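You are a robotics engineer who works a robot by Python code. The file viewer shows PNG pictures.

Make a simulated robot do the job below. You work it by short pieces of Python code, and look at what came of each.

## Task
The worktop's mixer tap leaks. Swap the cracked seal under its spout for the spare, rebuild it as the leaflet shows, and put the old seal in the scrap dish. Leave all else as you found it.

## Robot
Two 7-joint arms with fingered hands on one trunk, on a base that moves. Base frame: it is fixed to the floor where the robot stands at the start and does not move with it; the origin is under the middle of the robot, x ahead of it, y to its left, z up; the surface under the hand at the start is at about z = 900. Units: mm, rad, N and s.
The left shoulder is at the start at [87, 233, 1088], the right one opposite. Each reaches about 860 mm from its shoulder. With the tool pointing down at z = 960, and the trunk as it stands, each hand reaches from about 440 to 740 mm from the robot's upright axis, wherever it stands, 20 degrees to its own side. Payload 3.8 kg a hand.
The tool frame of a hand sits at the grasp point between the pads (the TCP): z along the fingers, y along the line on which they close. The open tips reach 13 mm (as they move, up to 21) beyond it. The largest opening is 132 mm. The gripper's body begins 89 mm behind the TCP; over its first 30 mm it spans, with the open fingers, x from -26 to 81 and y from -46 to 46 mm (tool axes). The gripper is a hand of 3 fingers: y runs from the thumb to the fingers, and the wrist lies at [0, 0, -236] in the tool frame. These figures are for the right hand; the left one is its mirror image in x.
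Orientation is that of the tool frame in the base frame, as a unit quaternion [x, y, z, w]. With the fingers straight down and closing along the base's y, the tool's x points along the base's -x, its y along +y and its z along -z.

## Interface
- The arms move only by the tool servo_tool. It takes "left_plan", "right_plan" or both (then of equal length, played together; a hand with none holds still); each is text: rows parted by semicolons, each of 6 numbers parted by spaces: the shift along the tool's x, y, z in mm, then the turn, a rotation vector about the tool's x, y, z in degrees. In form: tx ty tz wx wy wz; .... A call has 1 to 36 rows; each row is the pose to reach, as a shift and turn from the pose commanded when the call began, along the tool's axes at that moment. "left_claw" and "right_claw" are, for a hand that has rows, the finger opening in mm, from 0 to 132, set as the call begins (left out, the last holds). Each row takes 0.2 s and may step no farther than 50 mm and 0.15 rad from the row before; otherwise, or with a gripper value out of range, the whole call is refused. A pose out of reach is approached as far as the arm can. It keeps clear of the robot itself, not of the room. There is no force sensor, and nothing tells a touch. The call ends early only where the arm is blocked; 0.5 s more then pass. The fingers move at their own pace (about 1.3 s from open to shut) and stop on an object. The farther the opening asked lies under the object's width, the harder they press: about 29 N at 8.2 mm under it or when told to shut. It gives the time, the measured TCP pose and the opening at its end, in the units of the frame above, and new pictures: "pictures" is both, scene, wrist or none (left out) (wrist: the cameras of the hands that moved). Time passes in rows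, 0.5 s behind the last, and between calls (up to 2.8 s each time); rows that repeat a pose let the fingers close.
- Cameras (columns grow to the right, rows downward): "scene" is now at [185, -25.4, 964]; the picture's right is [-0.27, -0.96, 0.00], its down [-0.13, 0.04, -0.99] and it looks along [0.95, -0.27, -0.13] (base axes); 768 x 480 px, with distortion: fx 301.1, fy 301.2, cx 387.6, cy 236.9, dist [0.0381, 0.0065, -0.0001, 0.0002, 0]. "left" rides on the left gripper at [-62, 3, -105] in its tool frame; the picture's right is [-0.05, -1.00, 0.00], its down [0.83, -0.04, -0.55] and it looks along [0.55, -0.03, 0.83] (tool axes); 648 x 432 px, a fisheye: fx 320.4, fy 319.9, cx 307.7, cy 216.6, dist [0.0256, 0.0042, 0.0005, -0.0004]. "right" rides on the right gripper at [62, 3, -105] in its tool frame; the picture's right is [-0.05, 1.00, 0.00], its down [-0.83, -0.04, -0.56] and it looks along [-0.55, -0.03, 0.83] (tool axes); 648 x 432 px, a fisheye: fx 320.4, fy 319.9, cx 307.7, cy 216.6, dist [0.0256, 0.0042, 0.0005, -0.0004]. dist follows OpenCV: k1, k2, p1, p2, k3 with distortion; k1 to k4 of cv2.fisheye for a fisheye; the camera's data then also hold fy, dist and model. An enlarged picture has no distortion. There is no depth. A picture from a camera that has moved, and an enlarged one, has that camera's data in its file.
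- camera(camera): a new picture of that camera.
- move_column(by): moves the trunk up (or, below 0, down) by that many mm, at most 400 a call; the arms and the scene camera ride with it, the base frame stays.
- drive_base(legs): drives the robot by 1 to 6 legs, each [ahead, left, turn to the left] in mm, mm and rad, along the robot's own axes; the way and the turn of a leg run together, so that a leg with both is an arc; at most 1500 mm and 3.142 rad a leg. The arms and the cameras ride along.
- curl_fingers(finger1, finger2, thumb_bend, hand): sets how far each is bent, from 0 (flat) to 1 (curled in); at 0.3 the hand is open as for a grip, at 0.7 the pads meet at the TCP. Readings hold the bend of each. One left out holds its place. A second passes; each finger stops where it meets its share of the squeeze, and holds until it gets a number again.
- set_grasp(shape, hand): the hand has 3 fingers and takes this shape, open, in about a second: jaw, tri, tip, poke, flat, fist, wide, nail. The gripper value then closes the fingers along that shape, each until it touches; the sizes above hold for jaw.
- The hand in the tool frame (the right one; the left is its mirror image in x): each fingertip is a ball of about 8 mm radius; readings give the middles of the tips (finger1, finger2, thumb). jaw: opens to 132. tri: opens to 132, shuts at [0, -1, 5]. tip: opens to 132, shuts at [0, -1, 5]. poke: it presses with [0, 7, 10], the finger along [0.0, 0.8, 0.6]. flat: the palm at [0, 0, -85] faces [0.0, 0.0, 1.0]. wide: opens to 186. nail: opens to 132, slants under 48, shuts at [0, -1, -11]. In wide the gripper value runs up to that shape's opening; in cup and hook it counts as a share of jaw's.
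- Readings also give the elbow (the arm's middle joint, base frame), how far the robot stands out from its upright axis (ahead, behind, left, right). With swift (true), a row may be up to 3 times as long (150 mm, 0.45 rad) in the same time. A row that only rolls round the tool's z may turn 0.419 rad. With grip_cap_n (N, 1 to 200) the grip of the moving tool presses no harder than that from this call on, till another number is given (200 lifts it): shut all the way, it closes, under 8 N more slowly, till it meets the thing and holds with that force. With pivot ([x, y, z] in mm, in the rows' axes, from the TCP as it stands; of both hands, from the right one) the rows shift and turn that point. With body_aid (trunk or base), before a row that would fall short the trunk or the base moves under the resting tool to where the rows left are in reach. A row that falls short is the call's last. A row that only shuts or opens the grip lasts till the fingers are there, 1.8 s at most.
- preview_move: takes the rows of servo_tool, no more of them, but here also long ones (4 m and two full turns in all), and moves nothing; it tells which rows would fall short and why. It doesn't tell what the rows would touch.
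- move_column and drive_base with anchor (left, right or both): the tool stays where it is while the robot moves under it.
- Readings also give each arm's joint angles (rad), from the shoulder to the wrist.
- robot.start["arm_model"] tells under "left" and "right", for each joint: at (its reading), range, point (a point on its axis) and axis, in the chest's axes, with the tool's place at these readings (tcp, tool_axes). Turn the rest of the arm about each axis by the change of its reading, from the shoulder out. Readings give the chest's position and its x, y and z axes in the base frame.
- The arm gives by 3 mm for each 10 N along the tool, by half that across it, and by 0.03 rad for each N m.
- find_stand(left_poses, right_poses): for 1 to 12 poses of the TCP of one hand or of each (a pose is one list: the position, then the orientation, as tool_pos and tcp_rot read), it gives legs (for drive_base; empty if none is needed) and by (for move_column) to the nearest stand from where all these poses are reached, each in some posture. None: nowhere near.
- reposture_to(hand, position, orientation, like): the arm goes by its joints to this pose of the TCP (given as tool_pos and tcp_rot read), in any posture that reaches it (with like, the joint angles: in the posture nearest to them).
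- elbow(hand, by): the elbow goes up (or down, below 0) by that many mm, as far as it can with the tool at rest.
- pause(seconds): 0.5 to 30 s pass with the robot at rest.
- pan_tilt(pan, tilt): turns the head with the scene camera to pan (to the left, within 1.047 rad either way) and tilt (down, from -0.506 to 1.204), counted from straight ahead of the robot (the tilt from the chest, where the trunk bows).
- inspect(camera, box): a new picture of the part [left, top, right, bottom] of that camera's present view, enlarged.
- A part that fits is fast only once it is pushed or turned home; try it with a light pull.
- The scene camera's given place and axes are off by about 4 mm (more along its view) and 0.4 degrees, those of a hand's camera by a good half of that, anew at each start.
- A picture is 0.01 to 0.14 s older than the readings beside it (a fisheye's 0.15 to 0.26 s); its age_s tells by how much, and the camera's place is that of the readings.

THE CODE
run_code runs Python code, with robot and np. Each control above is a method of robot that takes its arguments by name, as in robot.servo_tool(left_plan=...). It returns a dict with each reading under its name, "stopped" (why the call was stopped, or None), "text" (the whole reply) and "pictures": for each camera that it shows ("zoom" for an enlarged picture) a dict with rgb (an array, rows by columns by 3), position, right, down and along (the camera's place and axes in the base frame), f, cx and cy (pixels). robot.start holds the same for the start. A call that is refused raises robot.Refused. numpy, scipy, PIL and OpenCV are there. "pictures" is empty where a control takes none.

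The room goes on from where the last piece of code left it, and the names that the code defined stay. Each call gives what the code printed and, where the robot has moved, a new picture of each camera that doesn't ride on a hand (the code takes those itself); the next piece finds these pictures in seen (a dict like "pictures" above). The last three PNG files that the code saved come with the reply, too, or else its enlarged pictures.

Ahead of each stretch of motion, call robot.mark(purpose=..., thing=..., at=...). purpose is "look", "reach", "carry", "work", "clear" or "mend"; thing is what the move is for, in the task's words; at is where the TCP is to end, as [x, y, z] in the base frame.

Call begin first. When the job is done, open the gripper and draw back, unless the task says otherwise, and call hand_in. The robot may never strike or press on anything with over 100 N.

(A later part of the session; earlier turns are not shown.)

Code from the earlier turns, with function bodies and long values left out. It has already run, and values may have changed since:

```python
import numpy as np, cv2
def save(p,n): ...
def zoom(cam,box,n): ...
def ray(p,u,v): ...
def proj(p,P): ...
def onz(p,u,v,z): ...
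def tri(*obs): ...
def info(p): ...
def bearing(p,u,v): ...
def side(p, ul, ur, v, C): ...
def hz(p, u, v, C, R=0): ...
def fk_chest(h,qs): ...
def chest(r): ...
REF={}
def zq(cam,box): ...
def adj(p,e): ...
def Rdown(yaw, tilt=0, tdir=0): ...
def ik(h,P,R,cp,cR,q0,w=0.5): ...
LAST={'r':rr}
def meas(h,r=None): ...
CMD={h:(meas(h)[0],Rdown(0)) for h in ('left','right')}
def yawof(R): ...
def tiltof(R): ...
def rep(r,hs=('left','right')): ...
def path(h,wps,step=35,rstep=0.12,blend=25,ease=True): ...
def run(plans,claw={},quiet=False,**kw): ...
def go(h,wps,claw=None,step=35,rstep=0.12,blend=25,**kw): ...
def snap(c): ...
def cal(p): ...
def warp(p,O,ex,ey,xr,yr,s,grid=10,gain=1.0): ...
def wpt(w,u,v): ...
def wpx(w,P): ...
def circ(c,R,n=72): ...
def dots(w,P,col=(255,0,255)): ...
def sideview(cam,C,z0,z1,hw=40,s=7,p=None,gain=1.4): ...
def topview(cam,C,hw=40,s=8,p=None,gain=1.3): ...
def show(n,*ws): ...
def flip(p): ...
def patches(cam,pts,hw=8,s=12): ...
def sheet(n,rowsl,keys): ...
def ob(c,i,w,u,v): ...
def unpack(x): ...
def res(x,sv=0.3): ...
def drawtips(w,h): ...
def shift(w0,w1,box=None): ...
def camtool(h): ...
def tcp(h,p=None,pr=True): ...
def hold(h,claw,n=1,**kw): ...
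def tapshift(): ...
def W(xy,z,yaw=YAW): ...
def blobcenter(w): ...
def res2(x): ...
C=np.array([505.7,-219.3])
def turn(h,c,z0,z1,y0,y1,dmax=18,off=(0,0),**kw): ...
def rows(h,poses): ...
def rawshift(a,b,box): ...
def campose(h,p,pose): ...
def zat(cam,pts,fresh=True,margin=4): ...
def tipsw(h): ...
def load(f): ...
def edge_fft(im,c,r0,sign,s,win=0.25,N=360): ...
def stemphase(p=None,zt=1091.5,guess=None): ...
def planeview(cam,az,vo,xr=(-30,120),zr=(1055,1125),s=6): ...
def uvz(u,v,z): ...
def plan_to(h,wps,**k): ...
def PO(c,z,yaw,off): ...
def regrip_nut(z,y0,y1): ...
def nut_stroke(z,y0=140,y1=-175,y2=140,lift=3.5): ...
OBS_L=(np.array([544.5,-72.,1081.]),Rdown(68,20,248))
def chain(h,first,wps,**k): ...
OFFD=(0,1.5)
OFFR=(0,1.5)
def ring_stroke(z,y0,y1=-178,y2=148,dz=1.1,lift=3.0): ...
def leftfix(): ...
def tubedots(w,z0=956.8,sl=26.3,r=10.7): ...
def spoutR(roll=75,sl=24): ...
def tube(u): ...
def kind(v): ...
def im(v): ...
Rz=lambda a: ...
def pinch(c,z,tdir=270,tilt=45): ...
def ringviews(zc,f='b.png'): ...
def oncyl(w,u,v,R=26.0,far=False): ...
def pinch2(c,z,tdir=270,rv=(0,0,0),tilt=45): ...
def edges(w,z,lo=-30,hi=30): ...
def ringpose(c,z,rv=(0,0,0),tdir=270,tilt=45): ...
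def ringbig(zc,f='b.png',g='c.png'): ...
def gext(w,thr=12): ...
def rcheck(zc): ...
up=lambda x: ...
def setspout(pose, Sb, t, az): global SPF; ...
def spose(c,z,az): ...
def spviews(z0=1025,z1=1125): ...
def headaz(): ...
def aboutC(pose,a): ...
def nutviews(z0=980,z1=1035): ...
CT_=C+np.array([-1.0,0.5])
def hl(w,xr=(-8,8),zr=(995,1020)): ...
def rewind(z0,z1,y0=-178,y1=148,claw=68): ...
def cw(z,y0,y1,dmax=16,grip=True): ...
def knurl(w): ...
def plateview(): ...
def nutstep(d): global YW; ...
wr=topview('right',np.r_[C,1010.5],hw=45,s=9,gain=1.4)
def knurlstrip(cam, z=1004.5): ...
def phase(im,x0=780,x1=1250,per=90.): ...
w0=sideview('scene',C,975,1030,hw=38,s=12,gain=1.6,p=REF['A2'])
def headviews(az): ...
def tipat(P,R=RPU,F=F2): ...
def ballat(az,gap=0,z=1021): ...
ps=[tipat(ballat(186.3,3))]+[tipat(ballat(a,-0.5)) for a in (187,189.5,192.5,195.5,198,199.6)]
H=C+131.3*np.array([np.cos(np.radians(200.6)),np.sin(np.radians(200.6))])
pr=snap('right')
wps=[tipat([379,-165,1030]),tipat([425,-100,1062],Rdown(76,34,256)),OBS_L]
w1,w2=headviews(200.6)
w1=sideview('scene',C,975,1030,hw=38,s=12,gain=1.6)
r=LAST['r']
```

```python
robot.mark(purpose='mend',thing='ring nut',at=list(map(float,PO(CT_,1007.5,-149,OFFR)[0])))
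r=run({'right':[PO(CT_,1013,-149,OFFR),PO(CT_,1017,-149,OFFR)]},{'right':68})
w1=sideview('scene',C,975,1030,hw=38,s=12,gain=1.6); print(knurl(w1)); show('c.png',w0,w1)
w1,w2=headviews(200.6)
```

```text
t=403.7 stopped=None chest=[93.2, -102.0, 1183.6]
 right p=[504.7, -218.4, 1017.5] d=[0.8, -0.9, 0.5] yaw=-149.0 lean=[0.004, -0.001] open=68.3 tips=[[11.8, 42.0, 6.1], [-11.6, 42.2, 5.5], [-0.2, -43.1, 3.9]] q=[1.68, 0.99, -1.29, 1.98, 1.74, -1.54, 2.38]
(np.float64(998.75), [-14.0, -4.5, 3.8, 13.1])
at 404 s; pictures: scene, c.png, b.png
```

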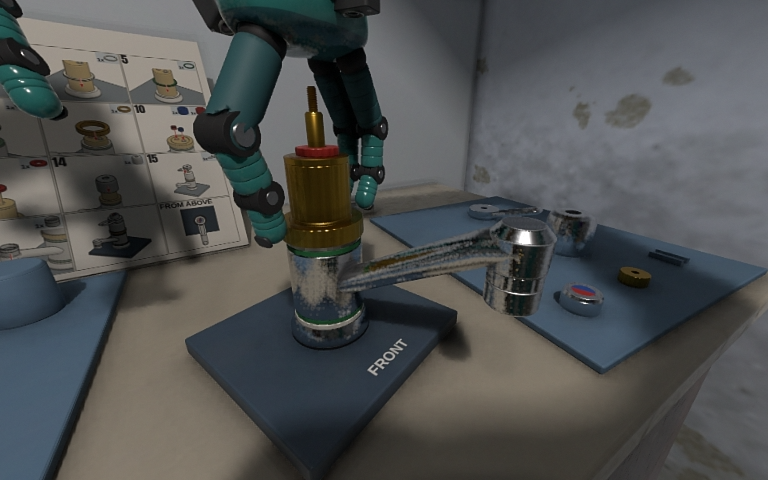

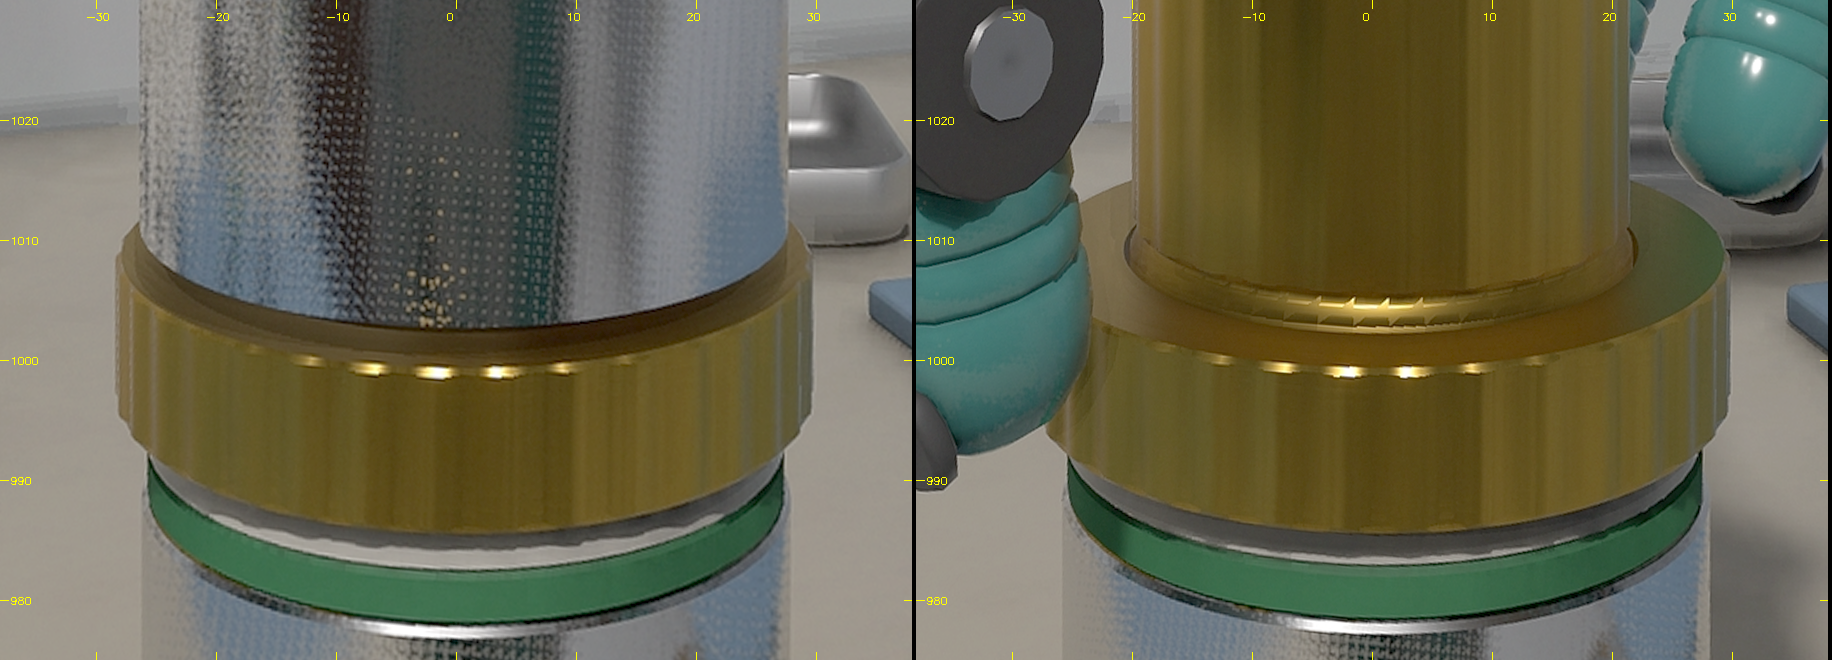

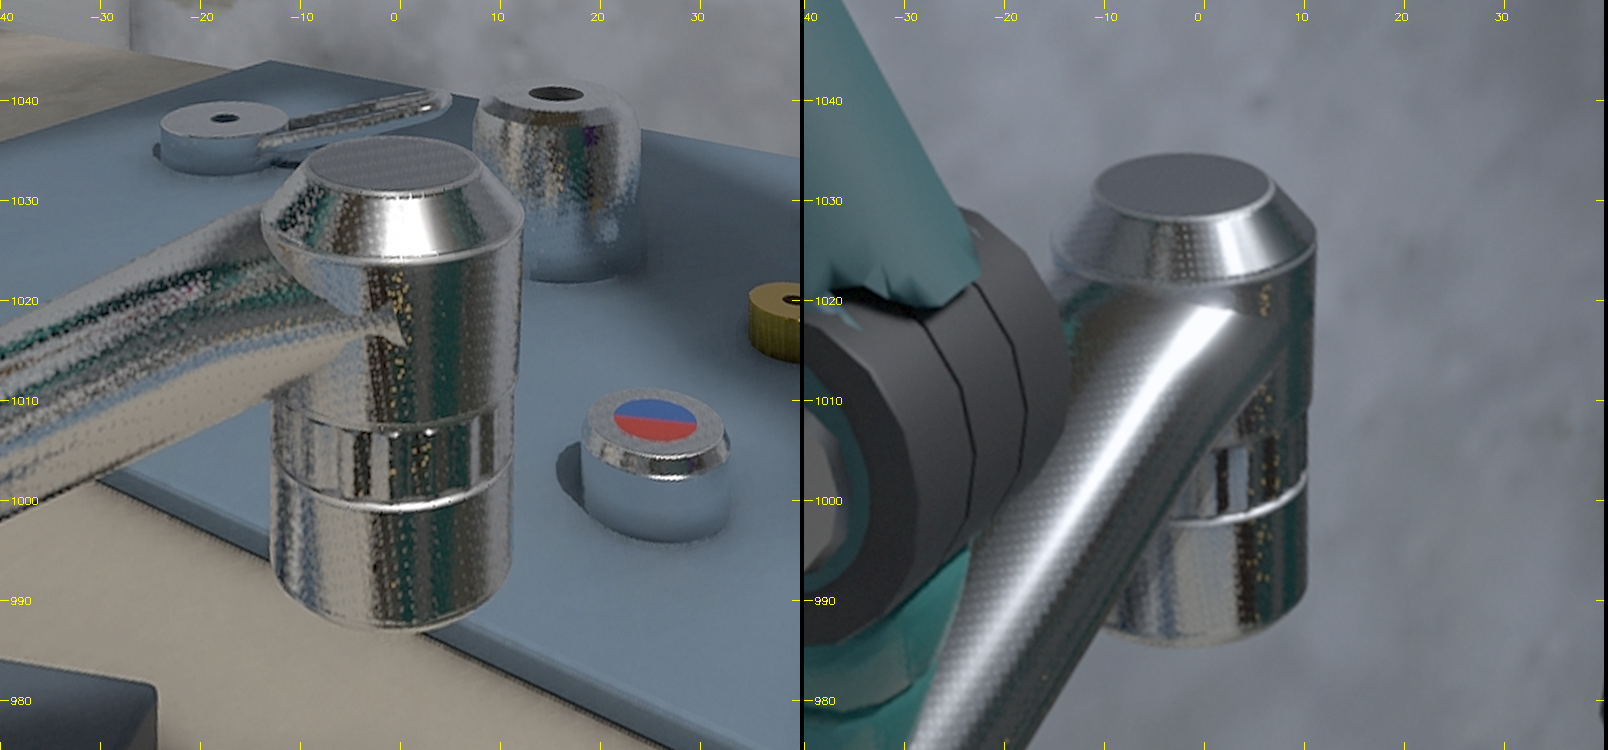

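```python
r=run({'right':[PO(CT_,z,-146,OFFR) for z in (1013,1008.5,1006.3)]},quiet=True)
r=hold('right',42,n=3,quiet=True); print(r['right_fingertips'])
YW=-146
robot.mark(purpose='work',thing='ring nut',at=list(map(float,PO(CT_,1006.3,-160,OFFR)[0])))
def nutstep(d,z=1006.3):
    global YW
    n=int(np.ceil(abs(d)/6)); ps=[PO(CT_,z,YW-d*(k+1)/n,OFFR) for k in range(n)]; YW-=d
    r=run({'right':ps},quiet=True); P,R=tcp('right',pr=False)
    w1=sideview('scene',C,975,1030,hw=38,s=12,gain=1.6); print(YW,'hand yaw',round(yawof(R),2),P.round(1),knurl(w1),r['right_fingertips']); return w1
w1=sideview('scene',C,975,1030,hw=38,s=12,gain=1.6); print(knurl(w1))
wa=nutstep(6); wb=nutstep(6); show('c.png',wa,wb)
```

```text
[[11.8, 33.7, 4.8], [-11.9, 33.3, 4.3], [-0.2, -32.7, 4.0]]
(np.float64(999.25), [-23.7, -13.8, -4.4, 3.7, 13.4])
-152 hand yaw -151.36 [ 504.6 -217.5 1005.8] (np.float64(998.75), [-17.8, -8.0, 0.4, 9.3, 19.1]) [[11.8, 33.7, 4.8], [-11.9, 33.3, 4.3], [-0.2, -32.7, 4.0]]
-158 hand yaw -156.67 [ 505.3 -217.7 1006.2] (np.float64(999.33), [-18.0, -8.4, -0.1, 8.9, 18.6]) [[11.8, 33.7, 4.8], [-11.9, 33.3, 4.3], [-0.2, -32.7, 4.0]]
at 408 s; pictures: scene, c.png
```

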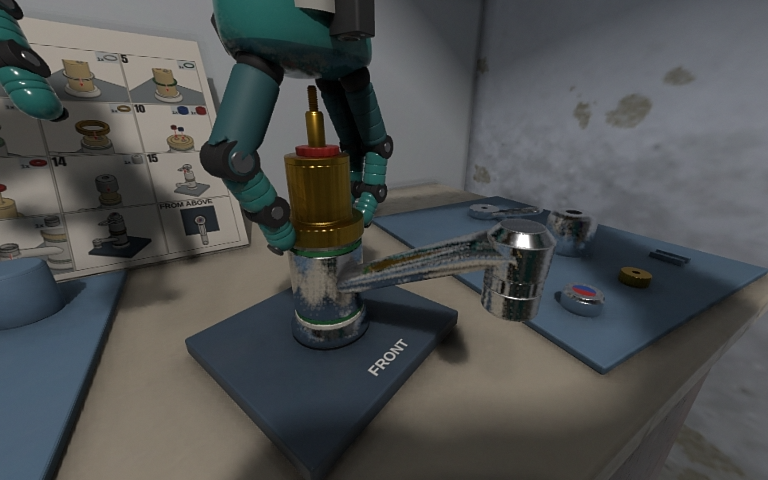

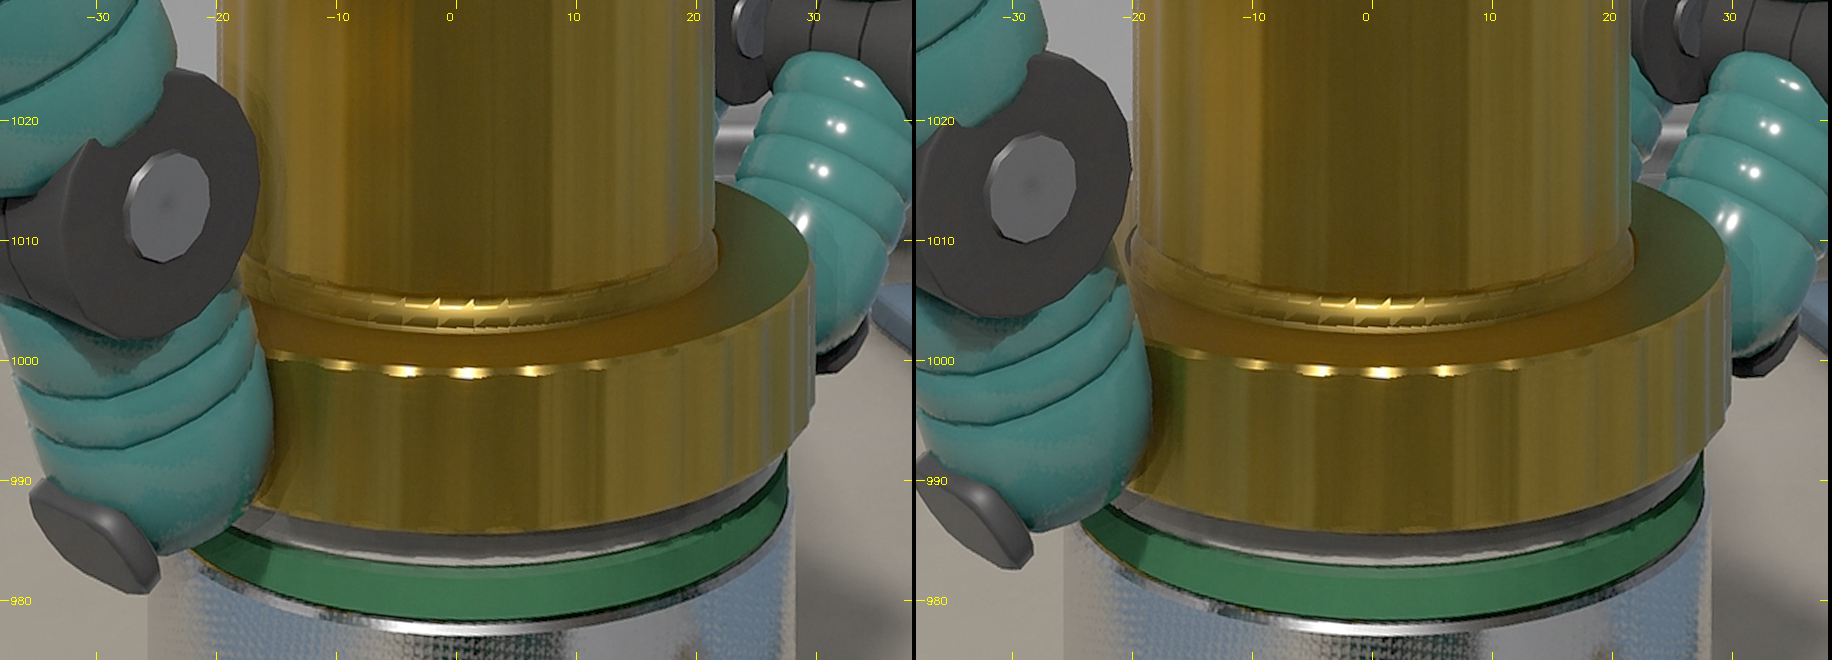

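```python
DM=np.array([499.,-544.]); YD=-60
robot.mark(purpose='clear',thing='ring nut',at=list(map(float,PO(C,1112,-150,OFFR)[0])))
first=[PO(CT_,1006.3,-156,OFFR)]*2
ps=chain('right',first,[PO(C,1060,-152,OFFR),PO(C,1122,-142,OFFR),PO((503,-400),1085,-100,OFFR),PO(DM,1000,YD-4,OFFD),PO(DM,942,YD,OFFD)],step=32,rstep=0.13,blend=18)
print(len(ps),robot.preview_move(right_plan=rows('right',ps))['text'][:80]); print([(p-np.r_[C,0]).round(0).tolist() for p,R in ps[:10]])
robot.mark(purpose='reach',thing='chrome dome',at=list(map(float,ps[-1][0])))
r=run({'right':ps},{'right':72})
w=topview('right',np.r_[DM,960],hw=55,s=8,gain=1.5); dots(w,circ(np.r_[DM,960],8.5)); dots(w,circ(np.r_[DM,942],26.9),(0,255,255))
ws=sideview('scene',DM,895,985,hw=60,s=7,gain=1.5); show('b.png',w,ws)
w1=sideview('scene',C,975,1030,hw=38,s=12,gain=1.6); print(knurl(w1)); REF['ring_done']=w1; show('c.png',w0,w1)
```

```text
20 every row is in reach
right fingertips at the last pose, as now bent (base frame
[[-2.0, 2.0, 1006.0], [-2.0, 2.0, 1006.0], [-1.0, 2.0, 1024.0], [-1.0, 1.0, 1055.0], [-1.0, 1.0, 1087.0], [-1.0, -2.0, 1114.0], [-1.0, -26.0, 1116.0], [-2.0, -57.0, 1110.0], [-3.0, -88.0, 1104.0], [-3.0, -119.0, 1098.0]]
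t=412.6 stopped=None chest=[93.3, -101.3, 1184.0]
 right p=[498.3, -545.6, 943.3] d=[0.6, -0.9, 1.3] yaw=-59.8 lean=[0.002, 0.003] open=70.7 tips=[[11.9, 43.1, 5.2], [-11.9, 43.7, 4.6], [-0.3, -45.3, 4.5]] q=[1.17, 1.68, -1.2, 1.86, 1.71, -1.32, -0.08]
(np.float64(998.67), [-18.3, -8.5, -0.1, 8.9, 18.6])
at 413 s; pictures: scene, b.png, c.png
```

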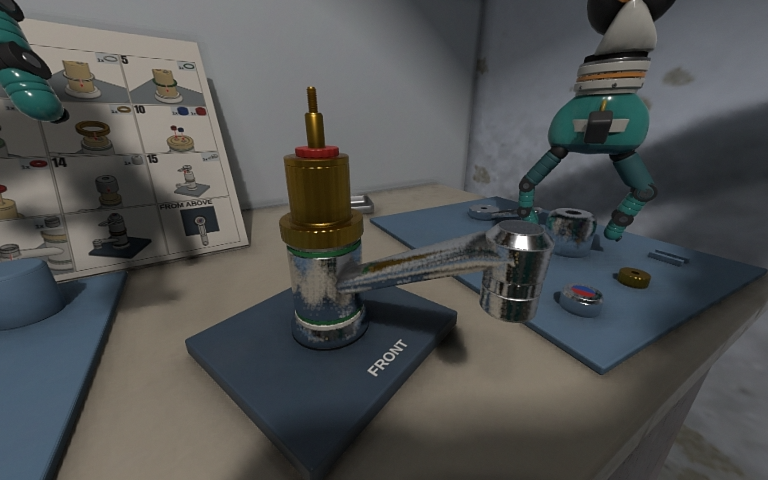

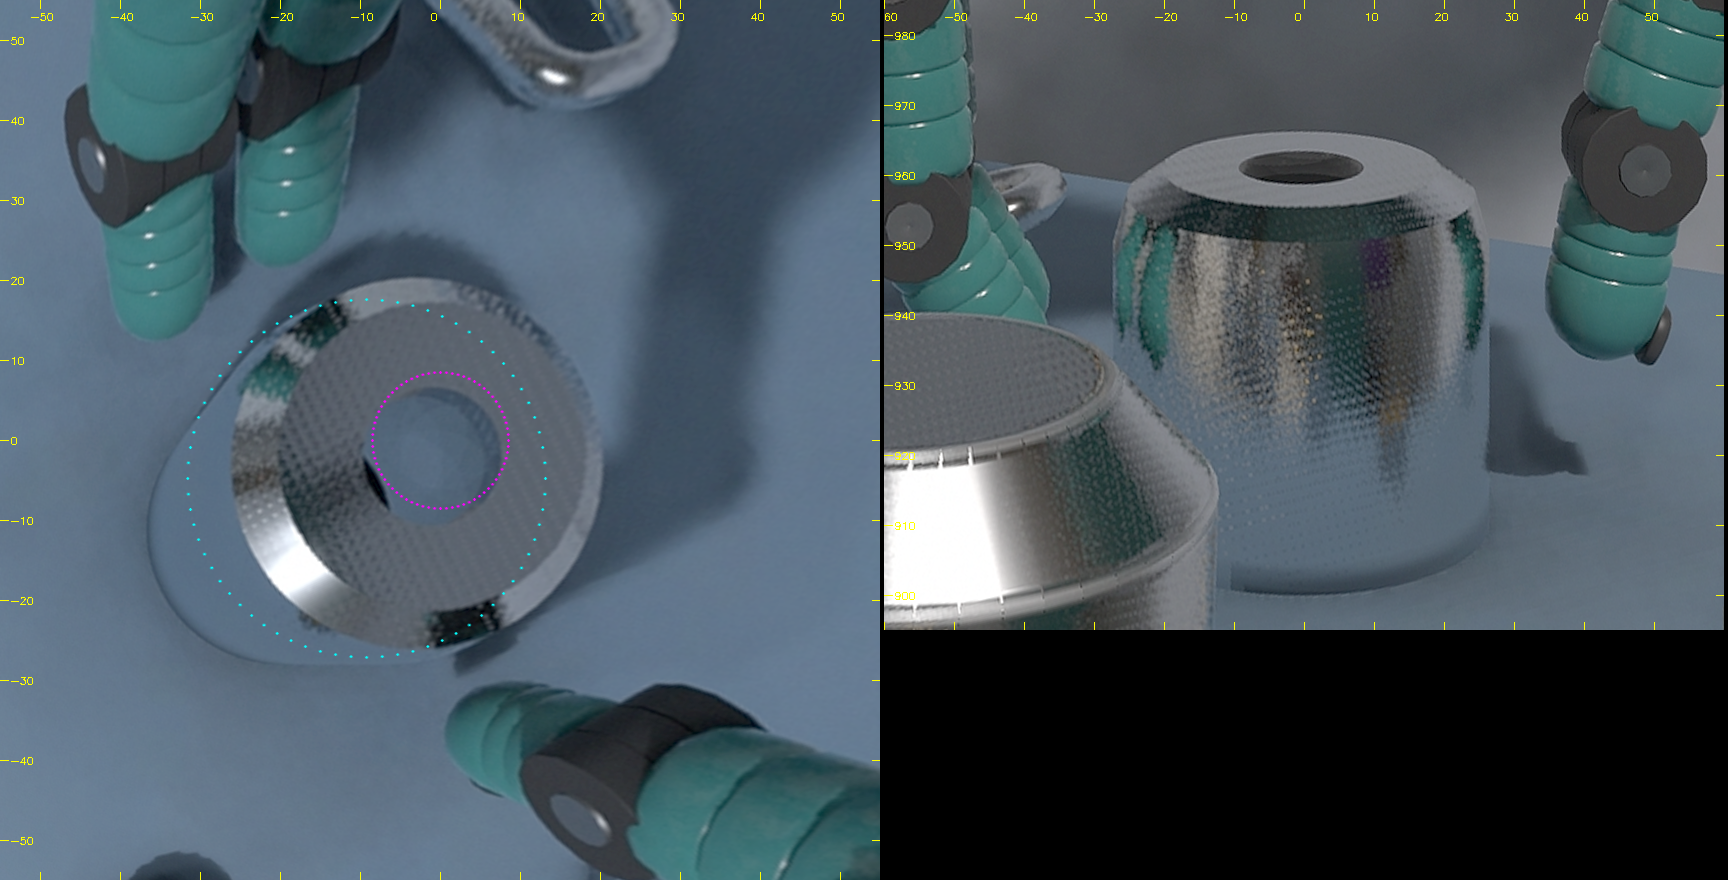

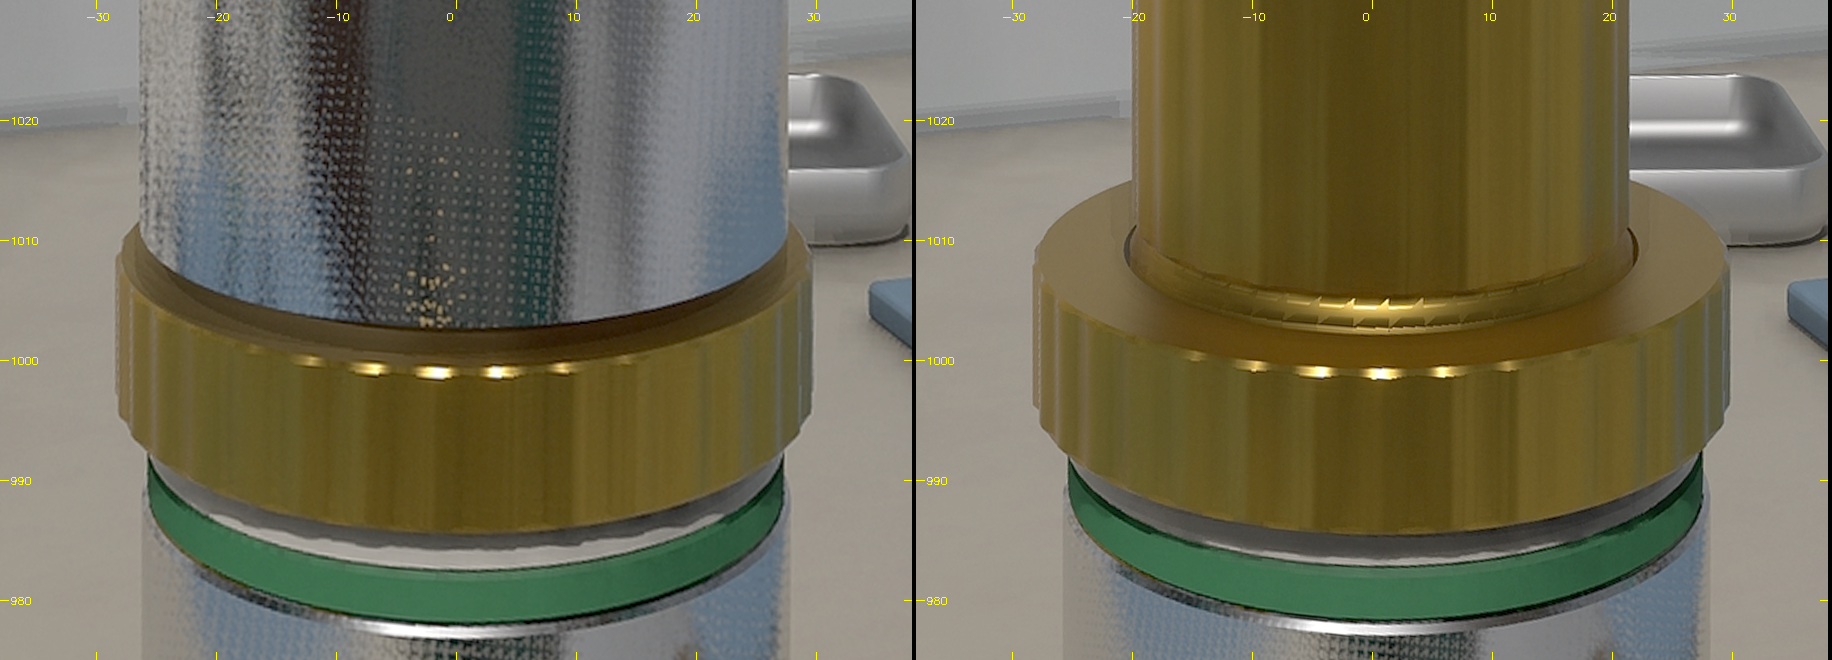

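```python
r=hold('right',38,n=3)
robot.mark(purpose='carry',thing='chrome dome',at=list(map(float,PO(C,1044,YD,OFFD)[0])))
wps=[PO(DM,975,YD,OFFD),PO((502,-400),1100,YD,OFFD),PO(C+[0,-55],1150,YD,OFFD),PO(C,1148,YD,OFFD),PO(C,1089.5,YD,OFFD)]
ps,t=plan_to('right',wps,step=30,blend=16); print(len(ps),t[:80]); print([(p-np.r_[C,0]).round(0).tolist() for p,R in ps[-8:]])
r=run({'right':ps})
w1,w2=spviews(1030,1120)
```

```text
t=414.6 stopped=None chest=[93.3, -101.3, 1184.0]
 right p=[498.3, -546.2, 942.7] d=[0.6, -1.5, 0.7] yaw=-59.8 lean=[0.002, 0.003] open=46.1 tips=[[12.0, 32.6, 4.7], [-12.8, 32.0, 4.6], [0.0, -30.0, 3.4]] q=[1.17, 1.68, -1.2, 1.85, 1.71, -1.32, -0.08]
17 every row is in reach
right fingertips at the last pose, as now bent (base frame
[[-3.0, -122.0, 1124.0], [-2.0, -94.0, 1135.0], [-2.0, -66.0, 1146.0], [-1.0, -37.0, 1149.0], [-1.0, -9.0, 1146.0], [-1.0, -1.0, 1124.0], [-1.0, -1.0, 1100.0], [-1.0, -1.0, 1090.0]]
t=418.4 stopped=None chest=[92.8, -100.0, 1183.0]
 right p=[505.0, -220.9, 1088.4] d=[0.6, -0.8, -1.1] yaw=-59.8 lean=[0.001, 0.002] open=46.1 tips=[[12.0, 32.6, 4.7], [-11.9, 31.1, 5.1], [0.0, -30.0, 3.4]] q=[1.77, 1.01, -1.19, 1.92, 1.87, -1.66, 0.78]
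at 418 s; pictures: scene, b.png
```

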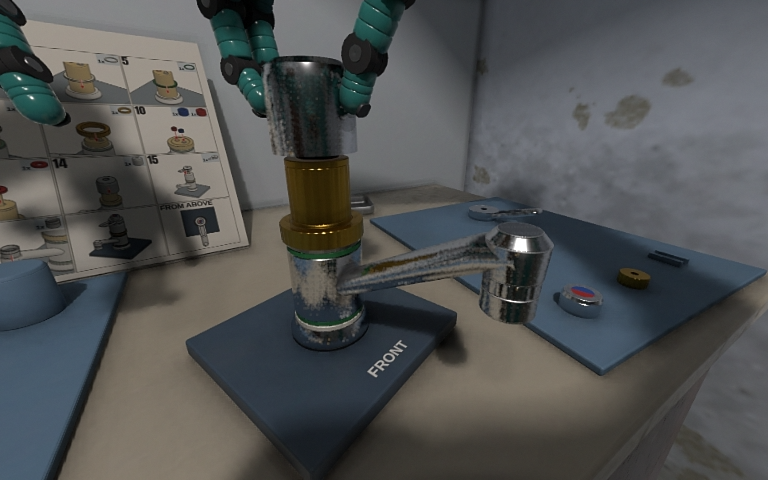

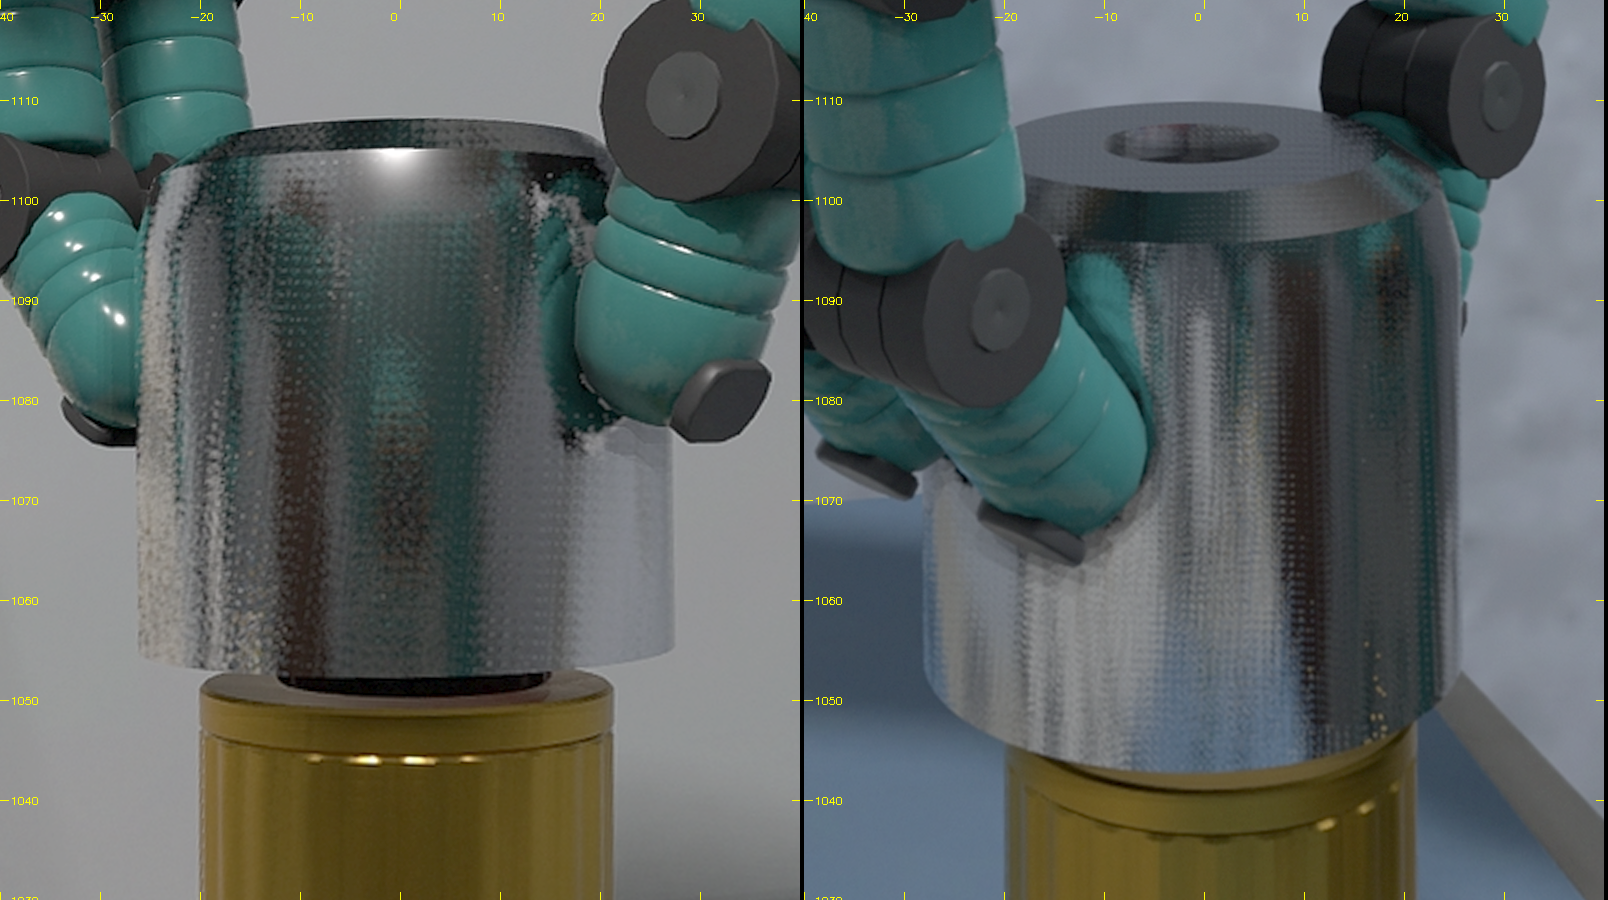

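```python
CD=C+np.array([-1.4,0.46])
r=run({'right':[PO(CD,z,YD,OFFD) for z in (1088.5,1087,1084,1079,1072,1064,1057,1051,1047.5,1045.8)]})
w1=sideview('scene',C,990,1100,hw=40,s=8,gain=1.5); wr=sideview('scene',C,990,1100,hw=40,s=8,gain=1.5,p=(REF['dome'][0]['src'] if isinstance(REF['dome'],(list,tuple)) else REF['dome']['src'])); w2=sideview('left',C,990,1100,hw=40,s=8,gain=1.5)
show('b.png',wr,w1,w2)
```

```text
t=420.7 stopped=None chest=[92.8, -100.2, 1183.0]
 right p=[502.3, -221.4, 1045.8] d=[-0.7, -1.8, 0.0] yaw=-59.8 lean=[0.001, 0.002] open=45.8 tips=[[12.5, 31.2, 5.0], [-11.9, 31.1, 5.1], [0.0, -30.0, 3.4]] q=[1.7, 1.0, -1.22, 1.96, 1.79, -1.6, 0.81]
Traceback (most recent call last):
  File "code179", line 3, in <module>
    w1=sideview('scene',C,990,1100,hw=40,s=8,gain=1.5); wr=sideview('scene',C,990,1100,hw=40,s=8,gain=1.5,p=(REF['dome'][0]['src'] if isinstance(REF['dome'],(list,tuple)) else REF['dome']['src'])); w2=sideview('left',C,990,1100,hw=40,s=8,gain=1.5)
                                                                                                             ~~~~~~~~~~~~~~^^^^^^^
KeyError: 'src'
at 421 s; pictures: scene, 1384_zoom.png
```

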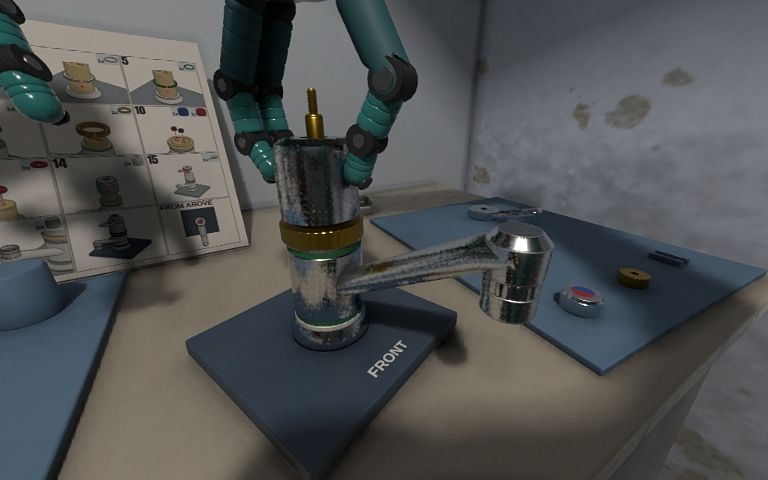

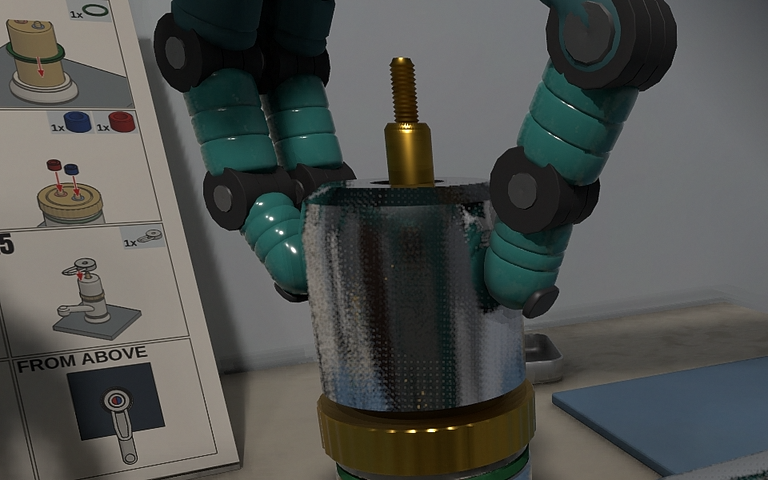

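```python
print([(p['cam'] if 'cam' in p else None, p['position'].round()) for p in REF['dome']])
def cmp(refp,z0,z1,hw=40,s=8,cam='scene'):
    return sideview(cam,C,z0,z1,hw=hw,s=s,gain=1.5,p=refp), sideview(cam,C,z0,z1,hw=hw,s=s,gain=1.5)
a,b=cmp(REF['A2'],985,1035,hw=38,s=12); show('b.png',a,b)
a,b=cmp(REF['dome'][0],1040,1100,hw=38,s=12); show('c.png',a,b)
w2=sideview('left',C,985,1075,hw=40,s=9,gain=1.5); show('a.png',w2)
```

```text
[('scene', array([ 300., -150., 1081.])), ('left', array([ 577.,   16., 1158.]))]
at 421 s; pictures: b.png, c.png, a.png
```

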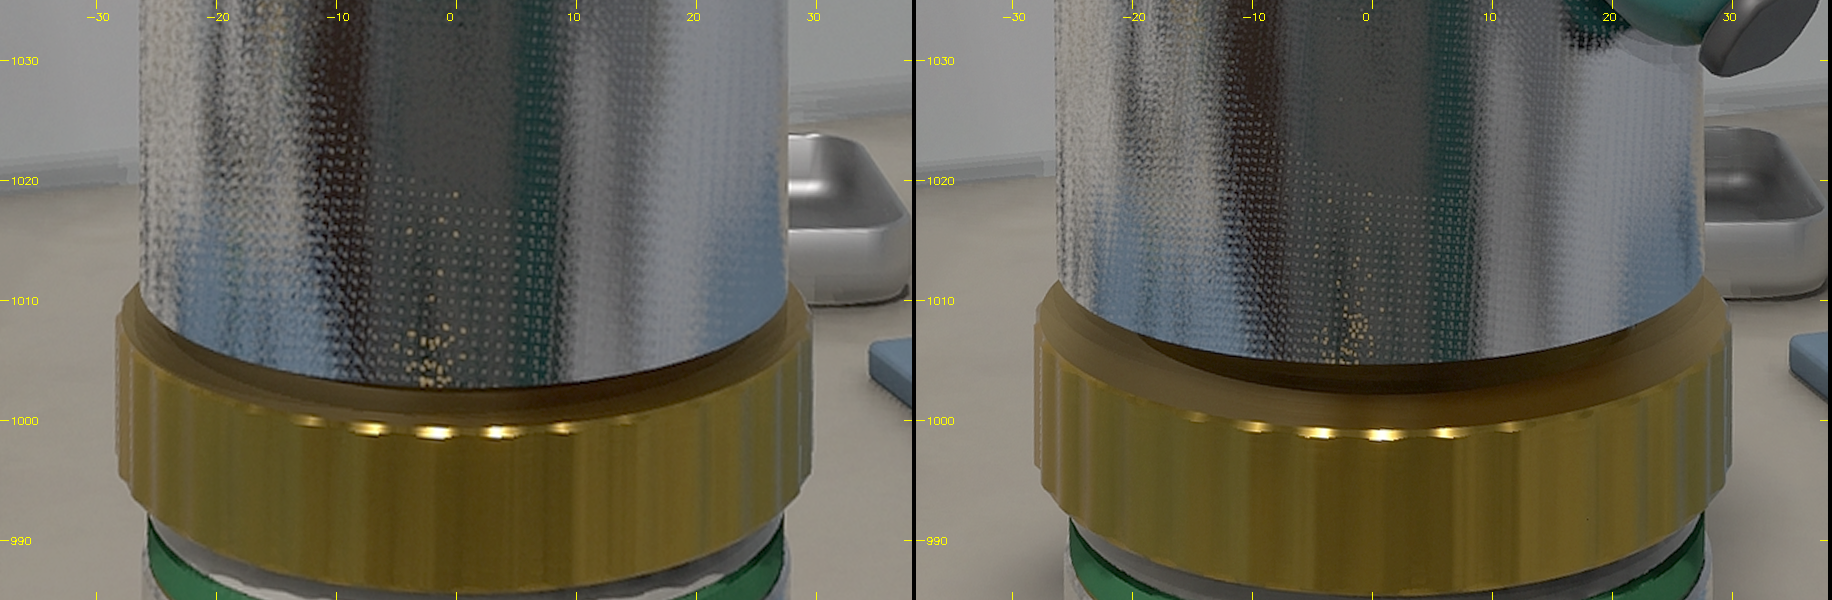

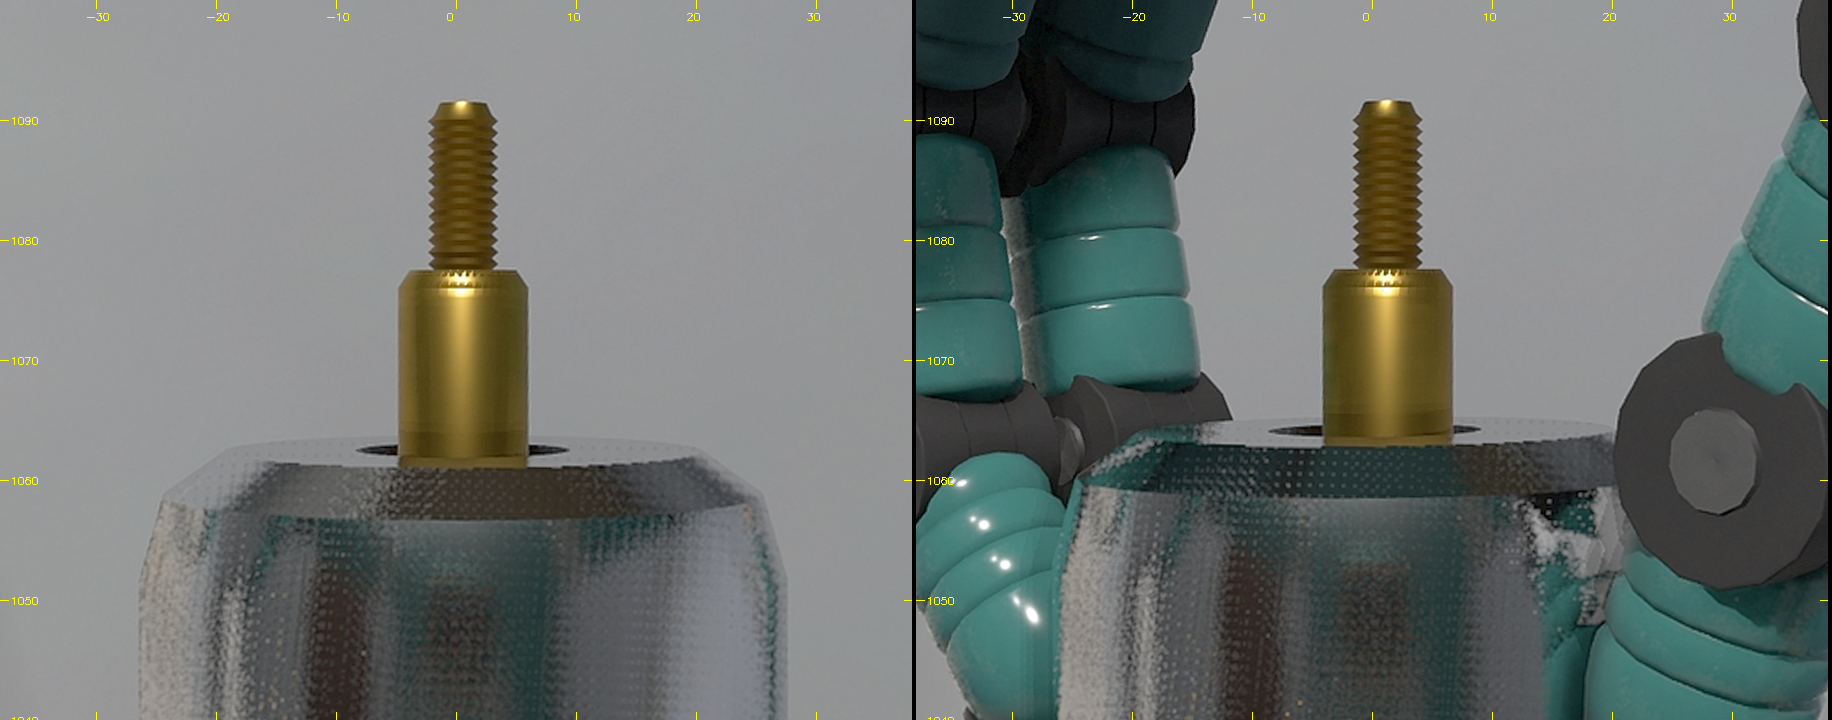

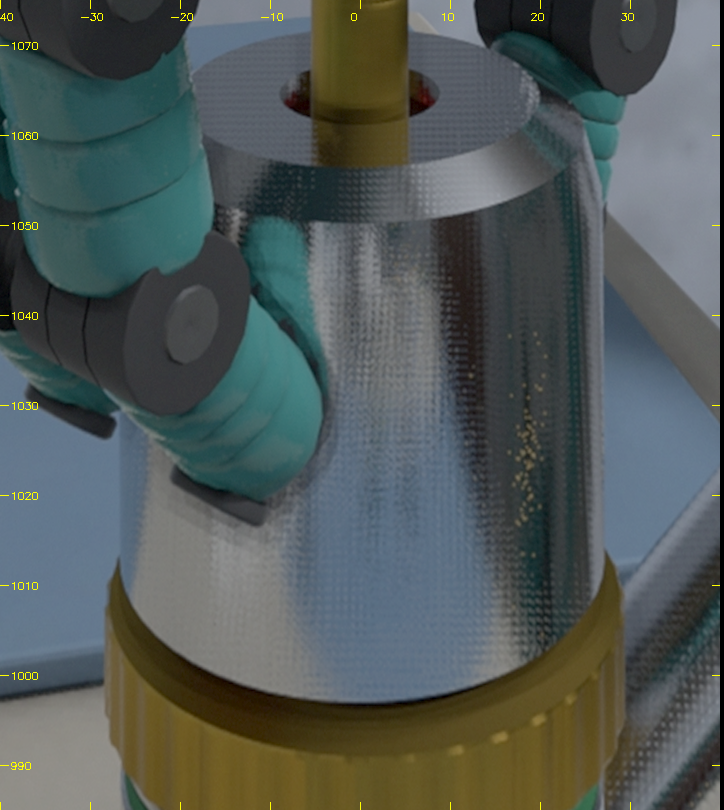

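```python
robot.mark(purpose='work',thing='chrome dome',at=list(map(float,PO(CD,1043,YD,OFFD)[0])))
CD=CD+np.array([0,-0.2])
r=run({'right':[PO(CD,z,YD,OFFD) for z in (1044.5,1043,1041.5)]}); tcp('right')
a,b=cmp(REF['A2'],985,1035,hw=38,s=12); show('b.png',a,b)
a,b=cmp(REF['dome'][0],1040,1100,hw=38,s=12); show('c.png',a,b)
```

```text
t=421.4 stopped=None chest=[92.5, -100.1, 1183.1]
 right p=[502.4, -219.7, 1044.4] d=[-0.6, 0.1, 2.9] yaw=-59.8 lean=[0.003, 0.005] open=45.8 tips=[[12.5, 31.2, 5.0], [-11.9, 31.1, 5.1], [0.0, -30.0, 3.4]] q=[1.69, 1.0, -1.22, 1.96, 1.78, -1.6, 0.81]
  true right [504.4, -219.39, 1043.18] d [1.4, 0.4, 1.68] yaw -59.86 lean [0.0006, 0.0042]
at 421 s; pictures: scene, b.png, c.png
```

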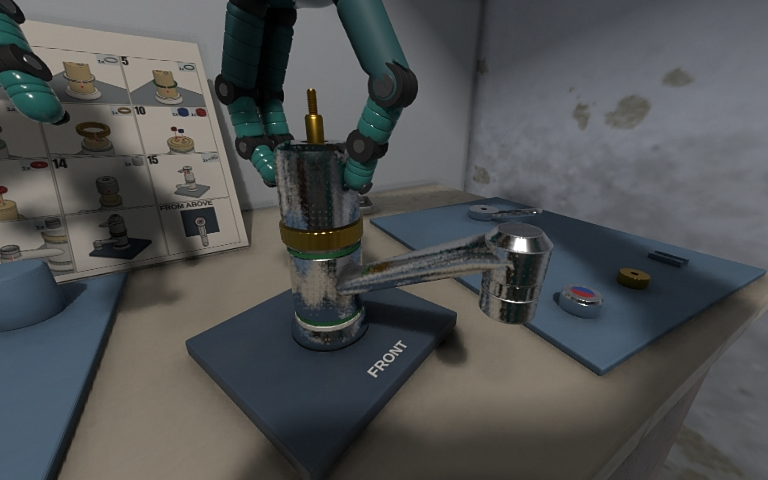

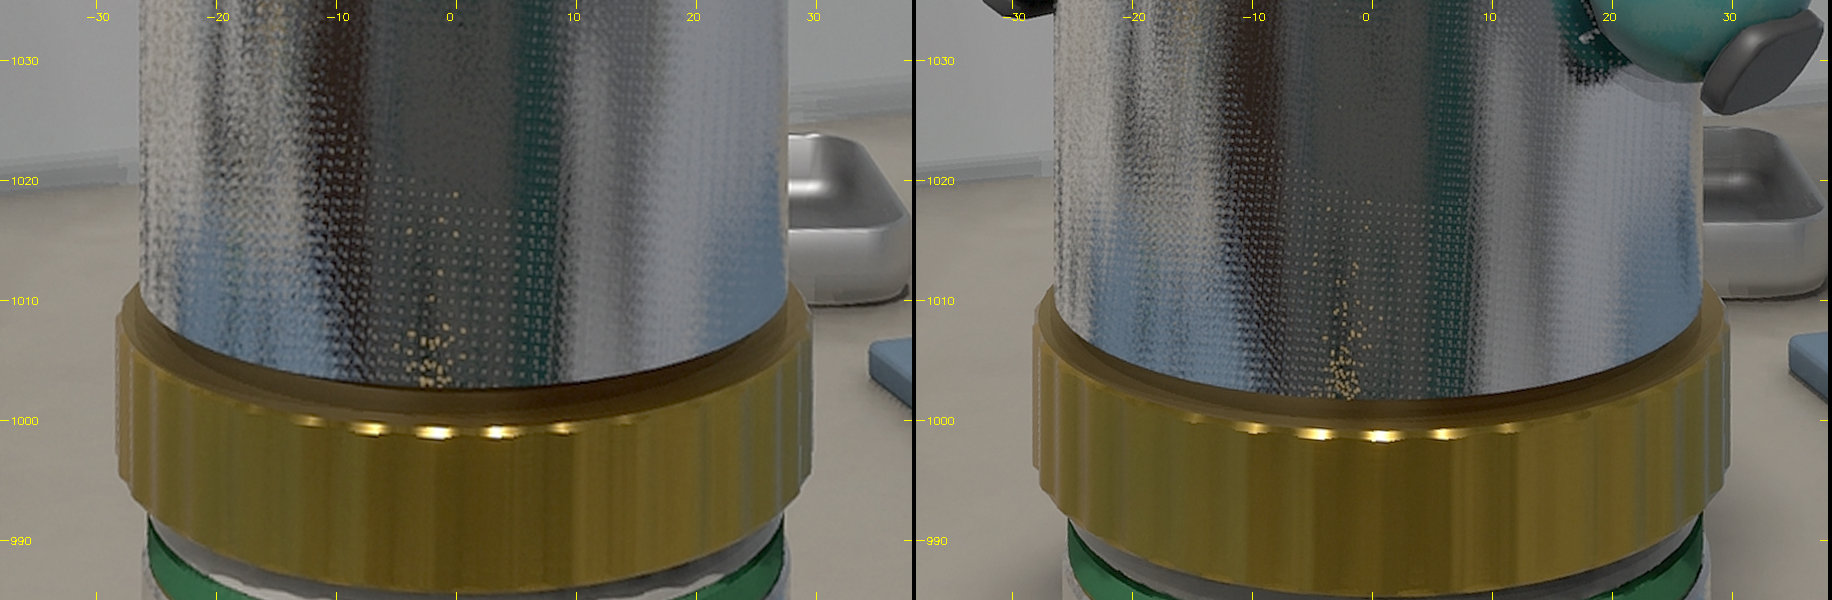

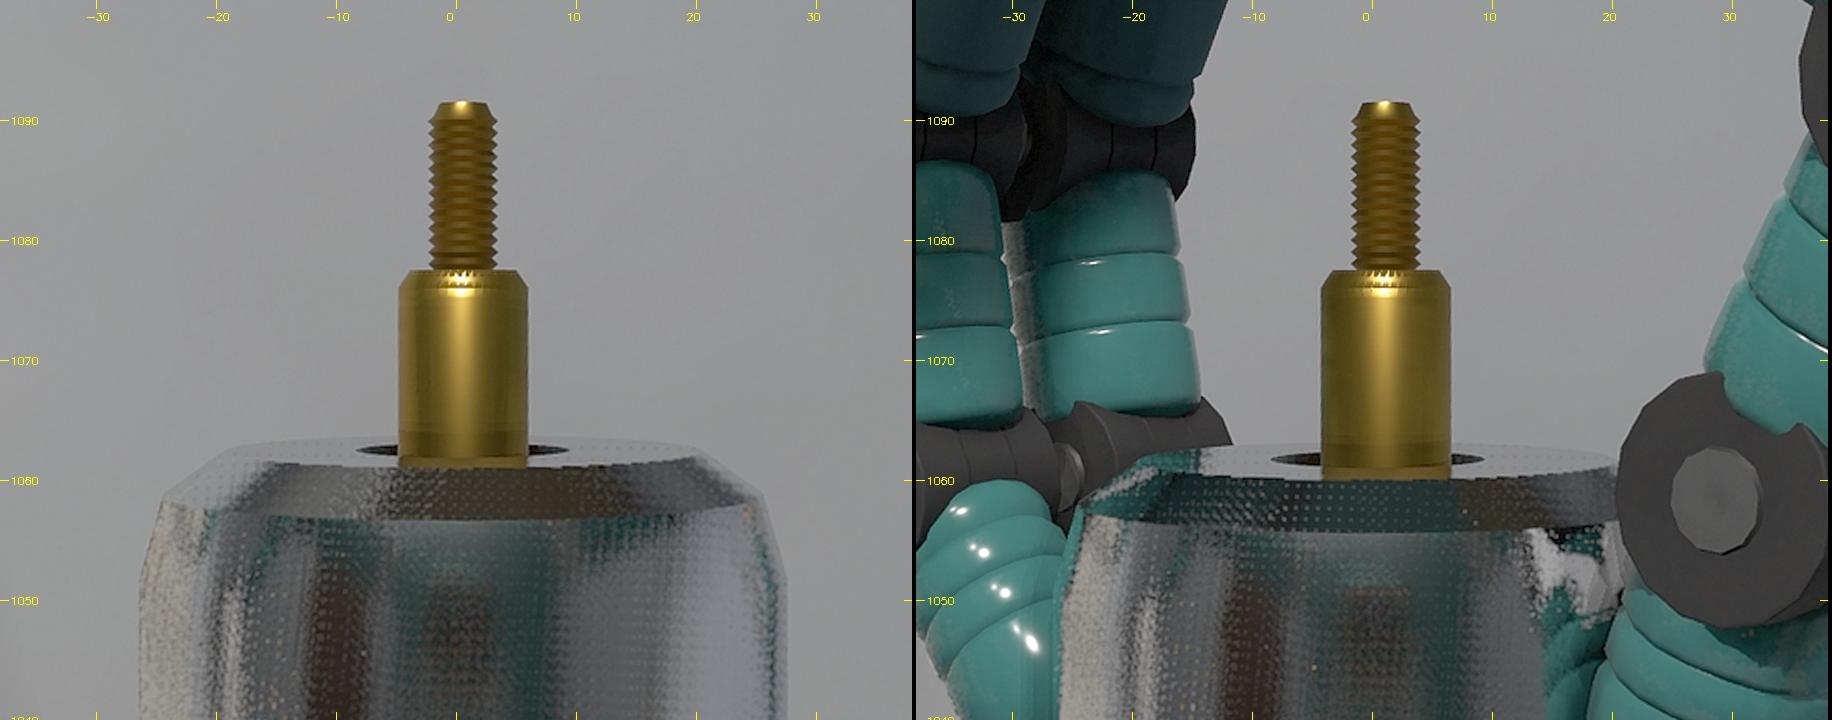

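```python
robot.mark(purpose='clear',thing='chrome dome',at=list(map(float,PO(C,1110,YD,OFFD)[0])))
r=run({'right':[PO(CD,z,YD,OFFD) for z in (1043,1043.5)]},{'right':68})
a,b=cmp(REF['A2'],985,1035,hw=38,s=12); show('b.png',a,b)
a,b=cmp(REF['dome'][0],1040,1100,hw=38,s=12); show('c.png',a,b)
```

```text
t=422.3 stopped=None chest=[93.0, -99.9, 1182.9]
 right p=[502.8, -219.4, 1043.6] d=[-0.2, 0.4, 0.1] yaw=-59.8 lean=[0.002, 0.003] open=59.5 tips=[[12.4, 38.0, 5.4], [-11.4, 38.4, 4.9], [-0.2, -37.9, 4.2]] q=[1.69, 1.0, -1.22, 1.96, 1.79, -1.6, 0.81]
at 422 s; pictures: scene, b.png, c.png
```

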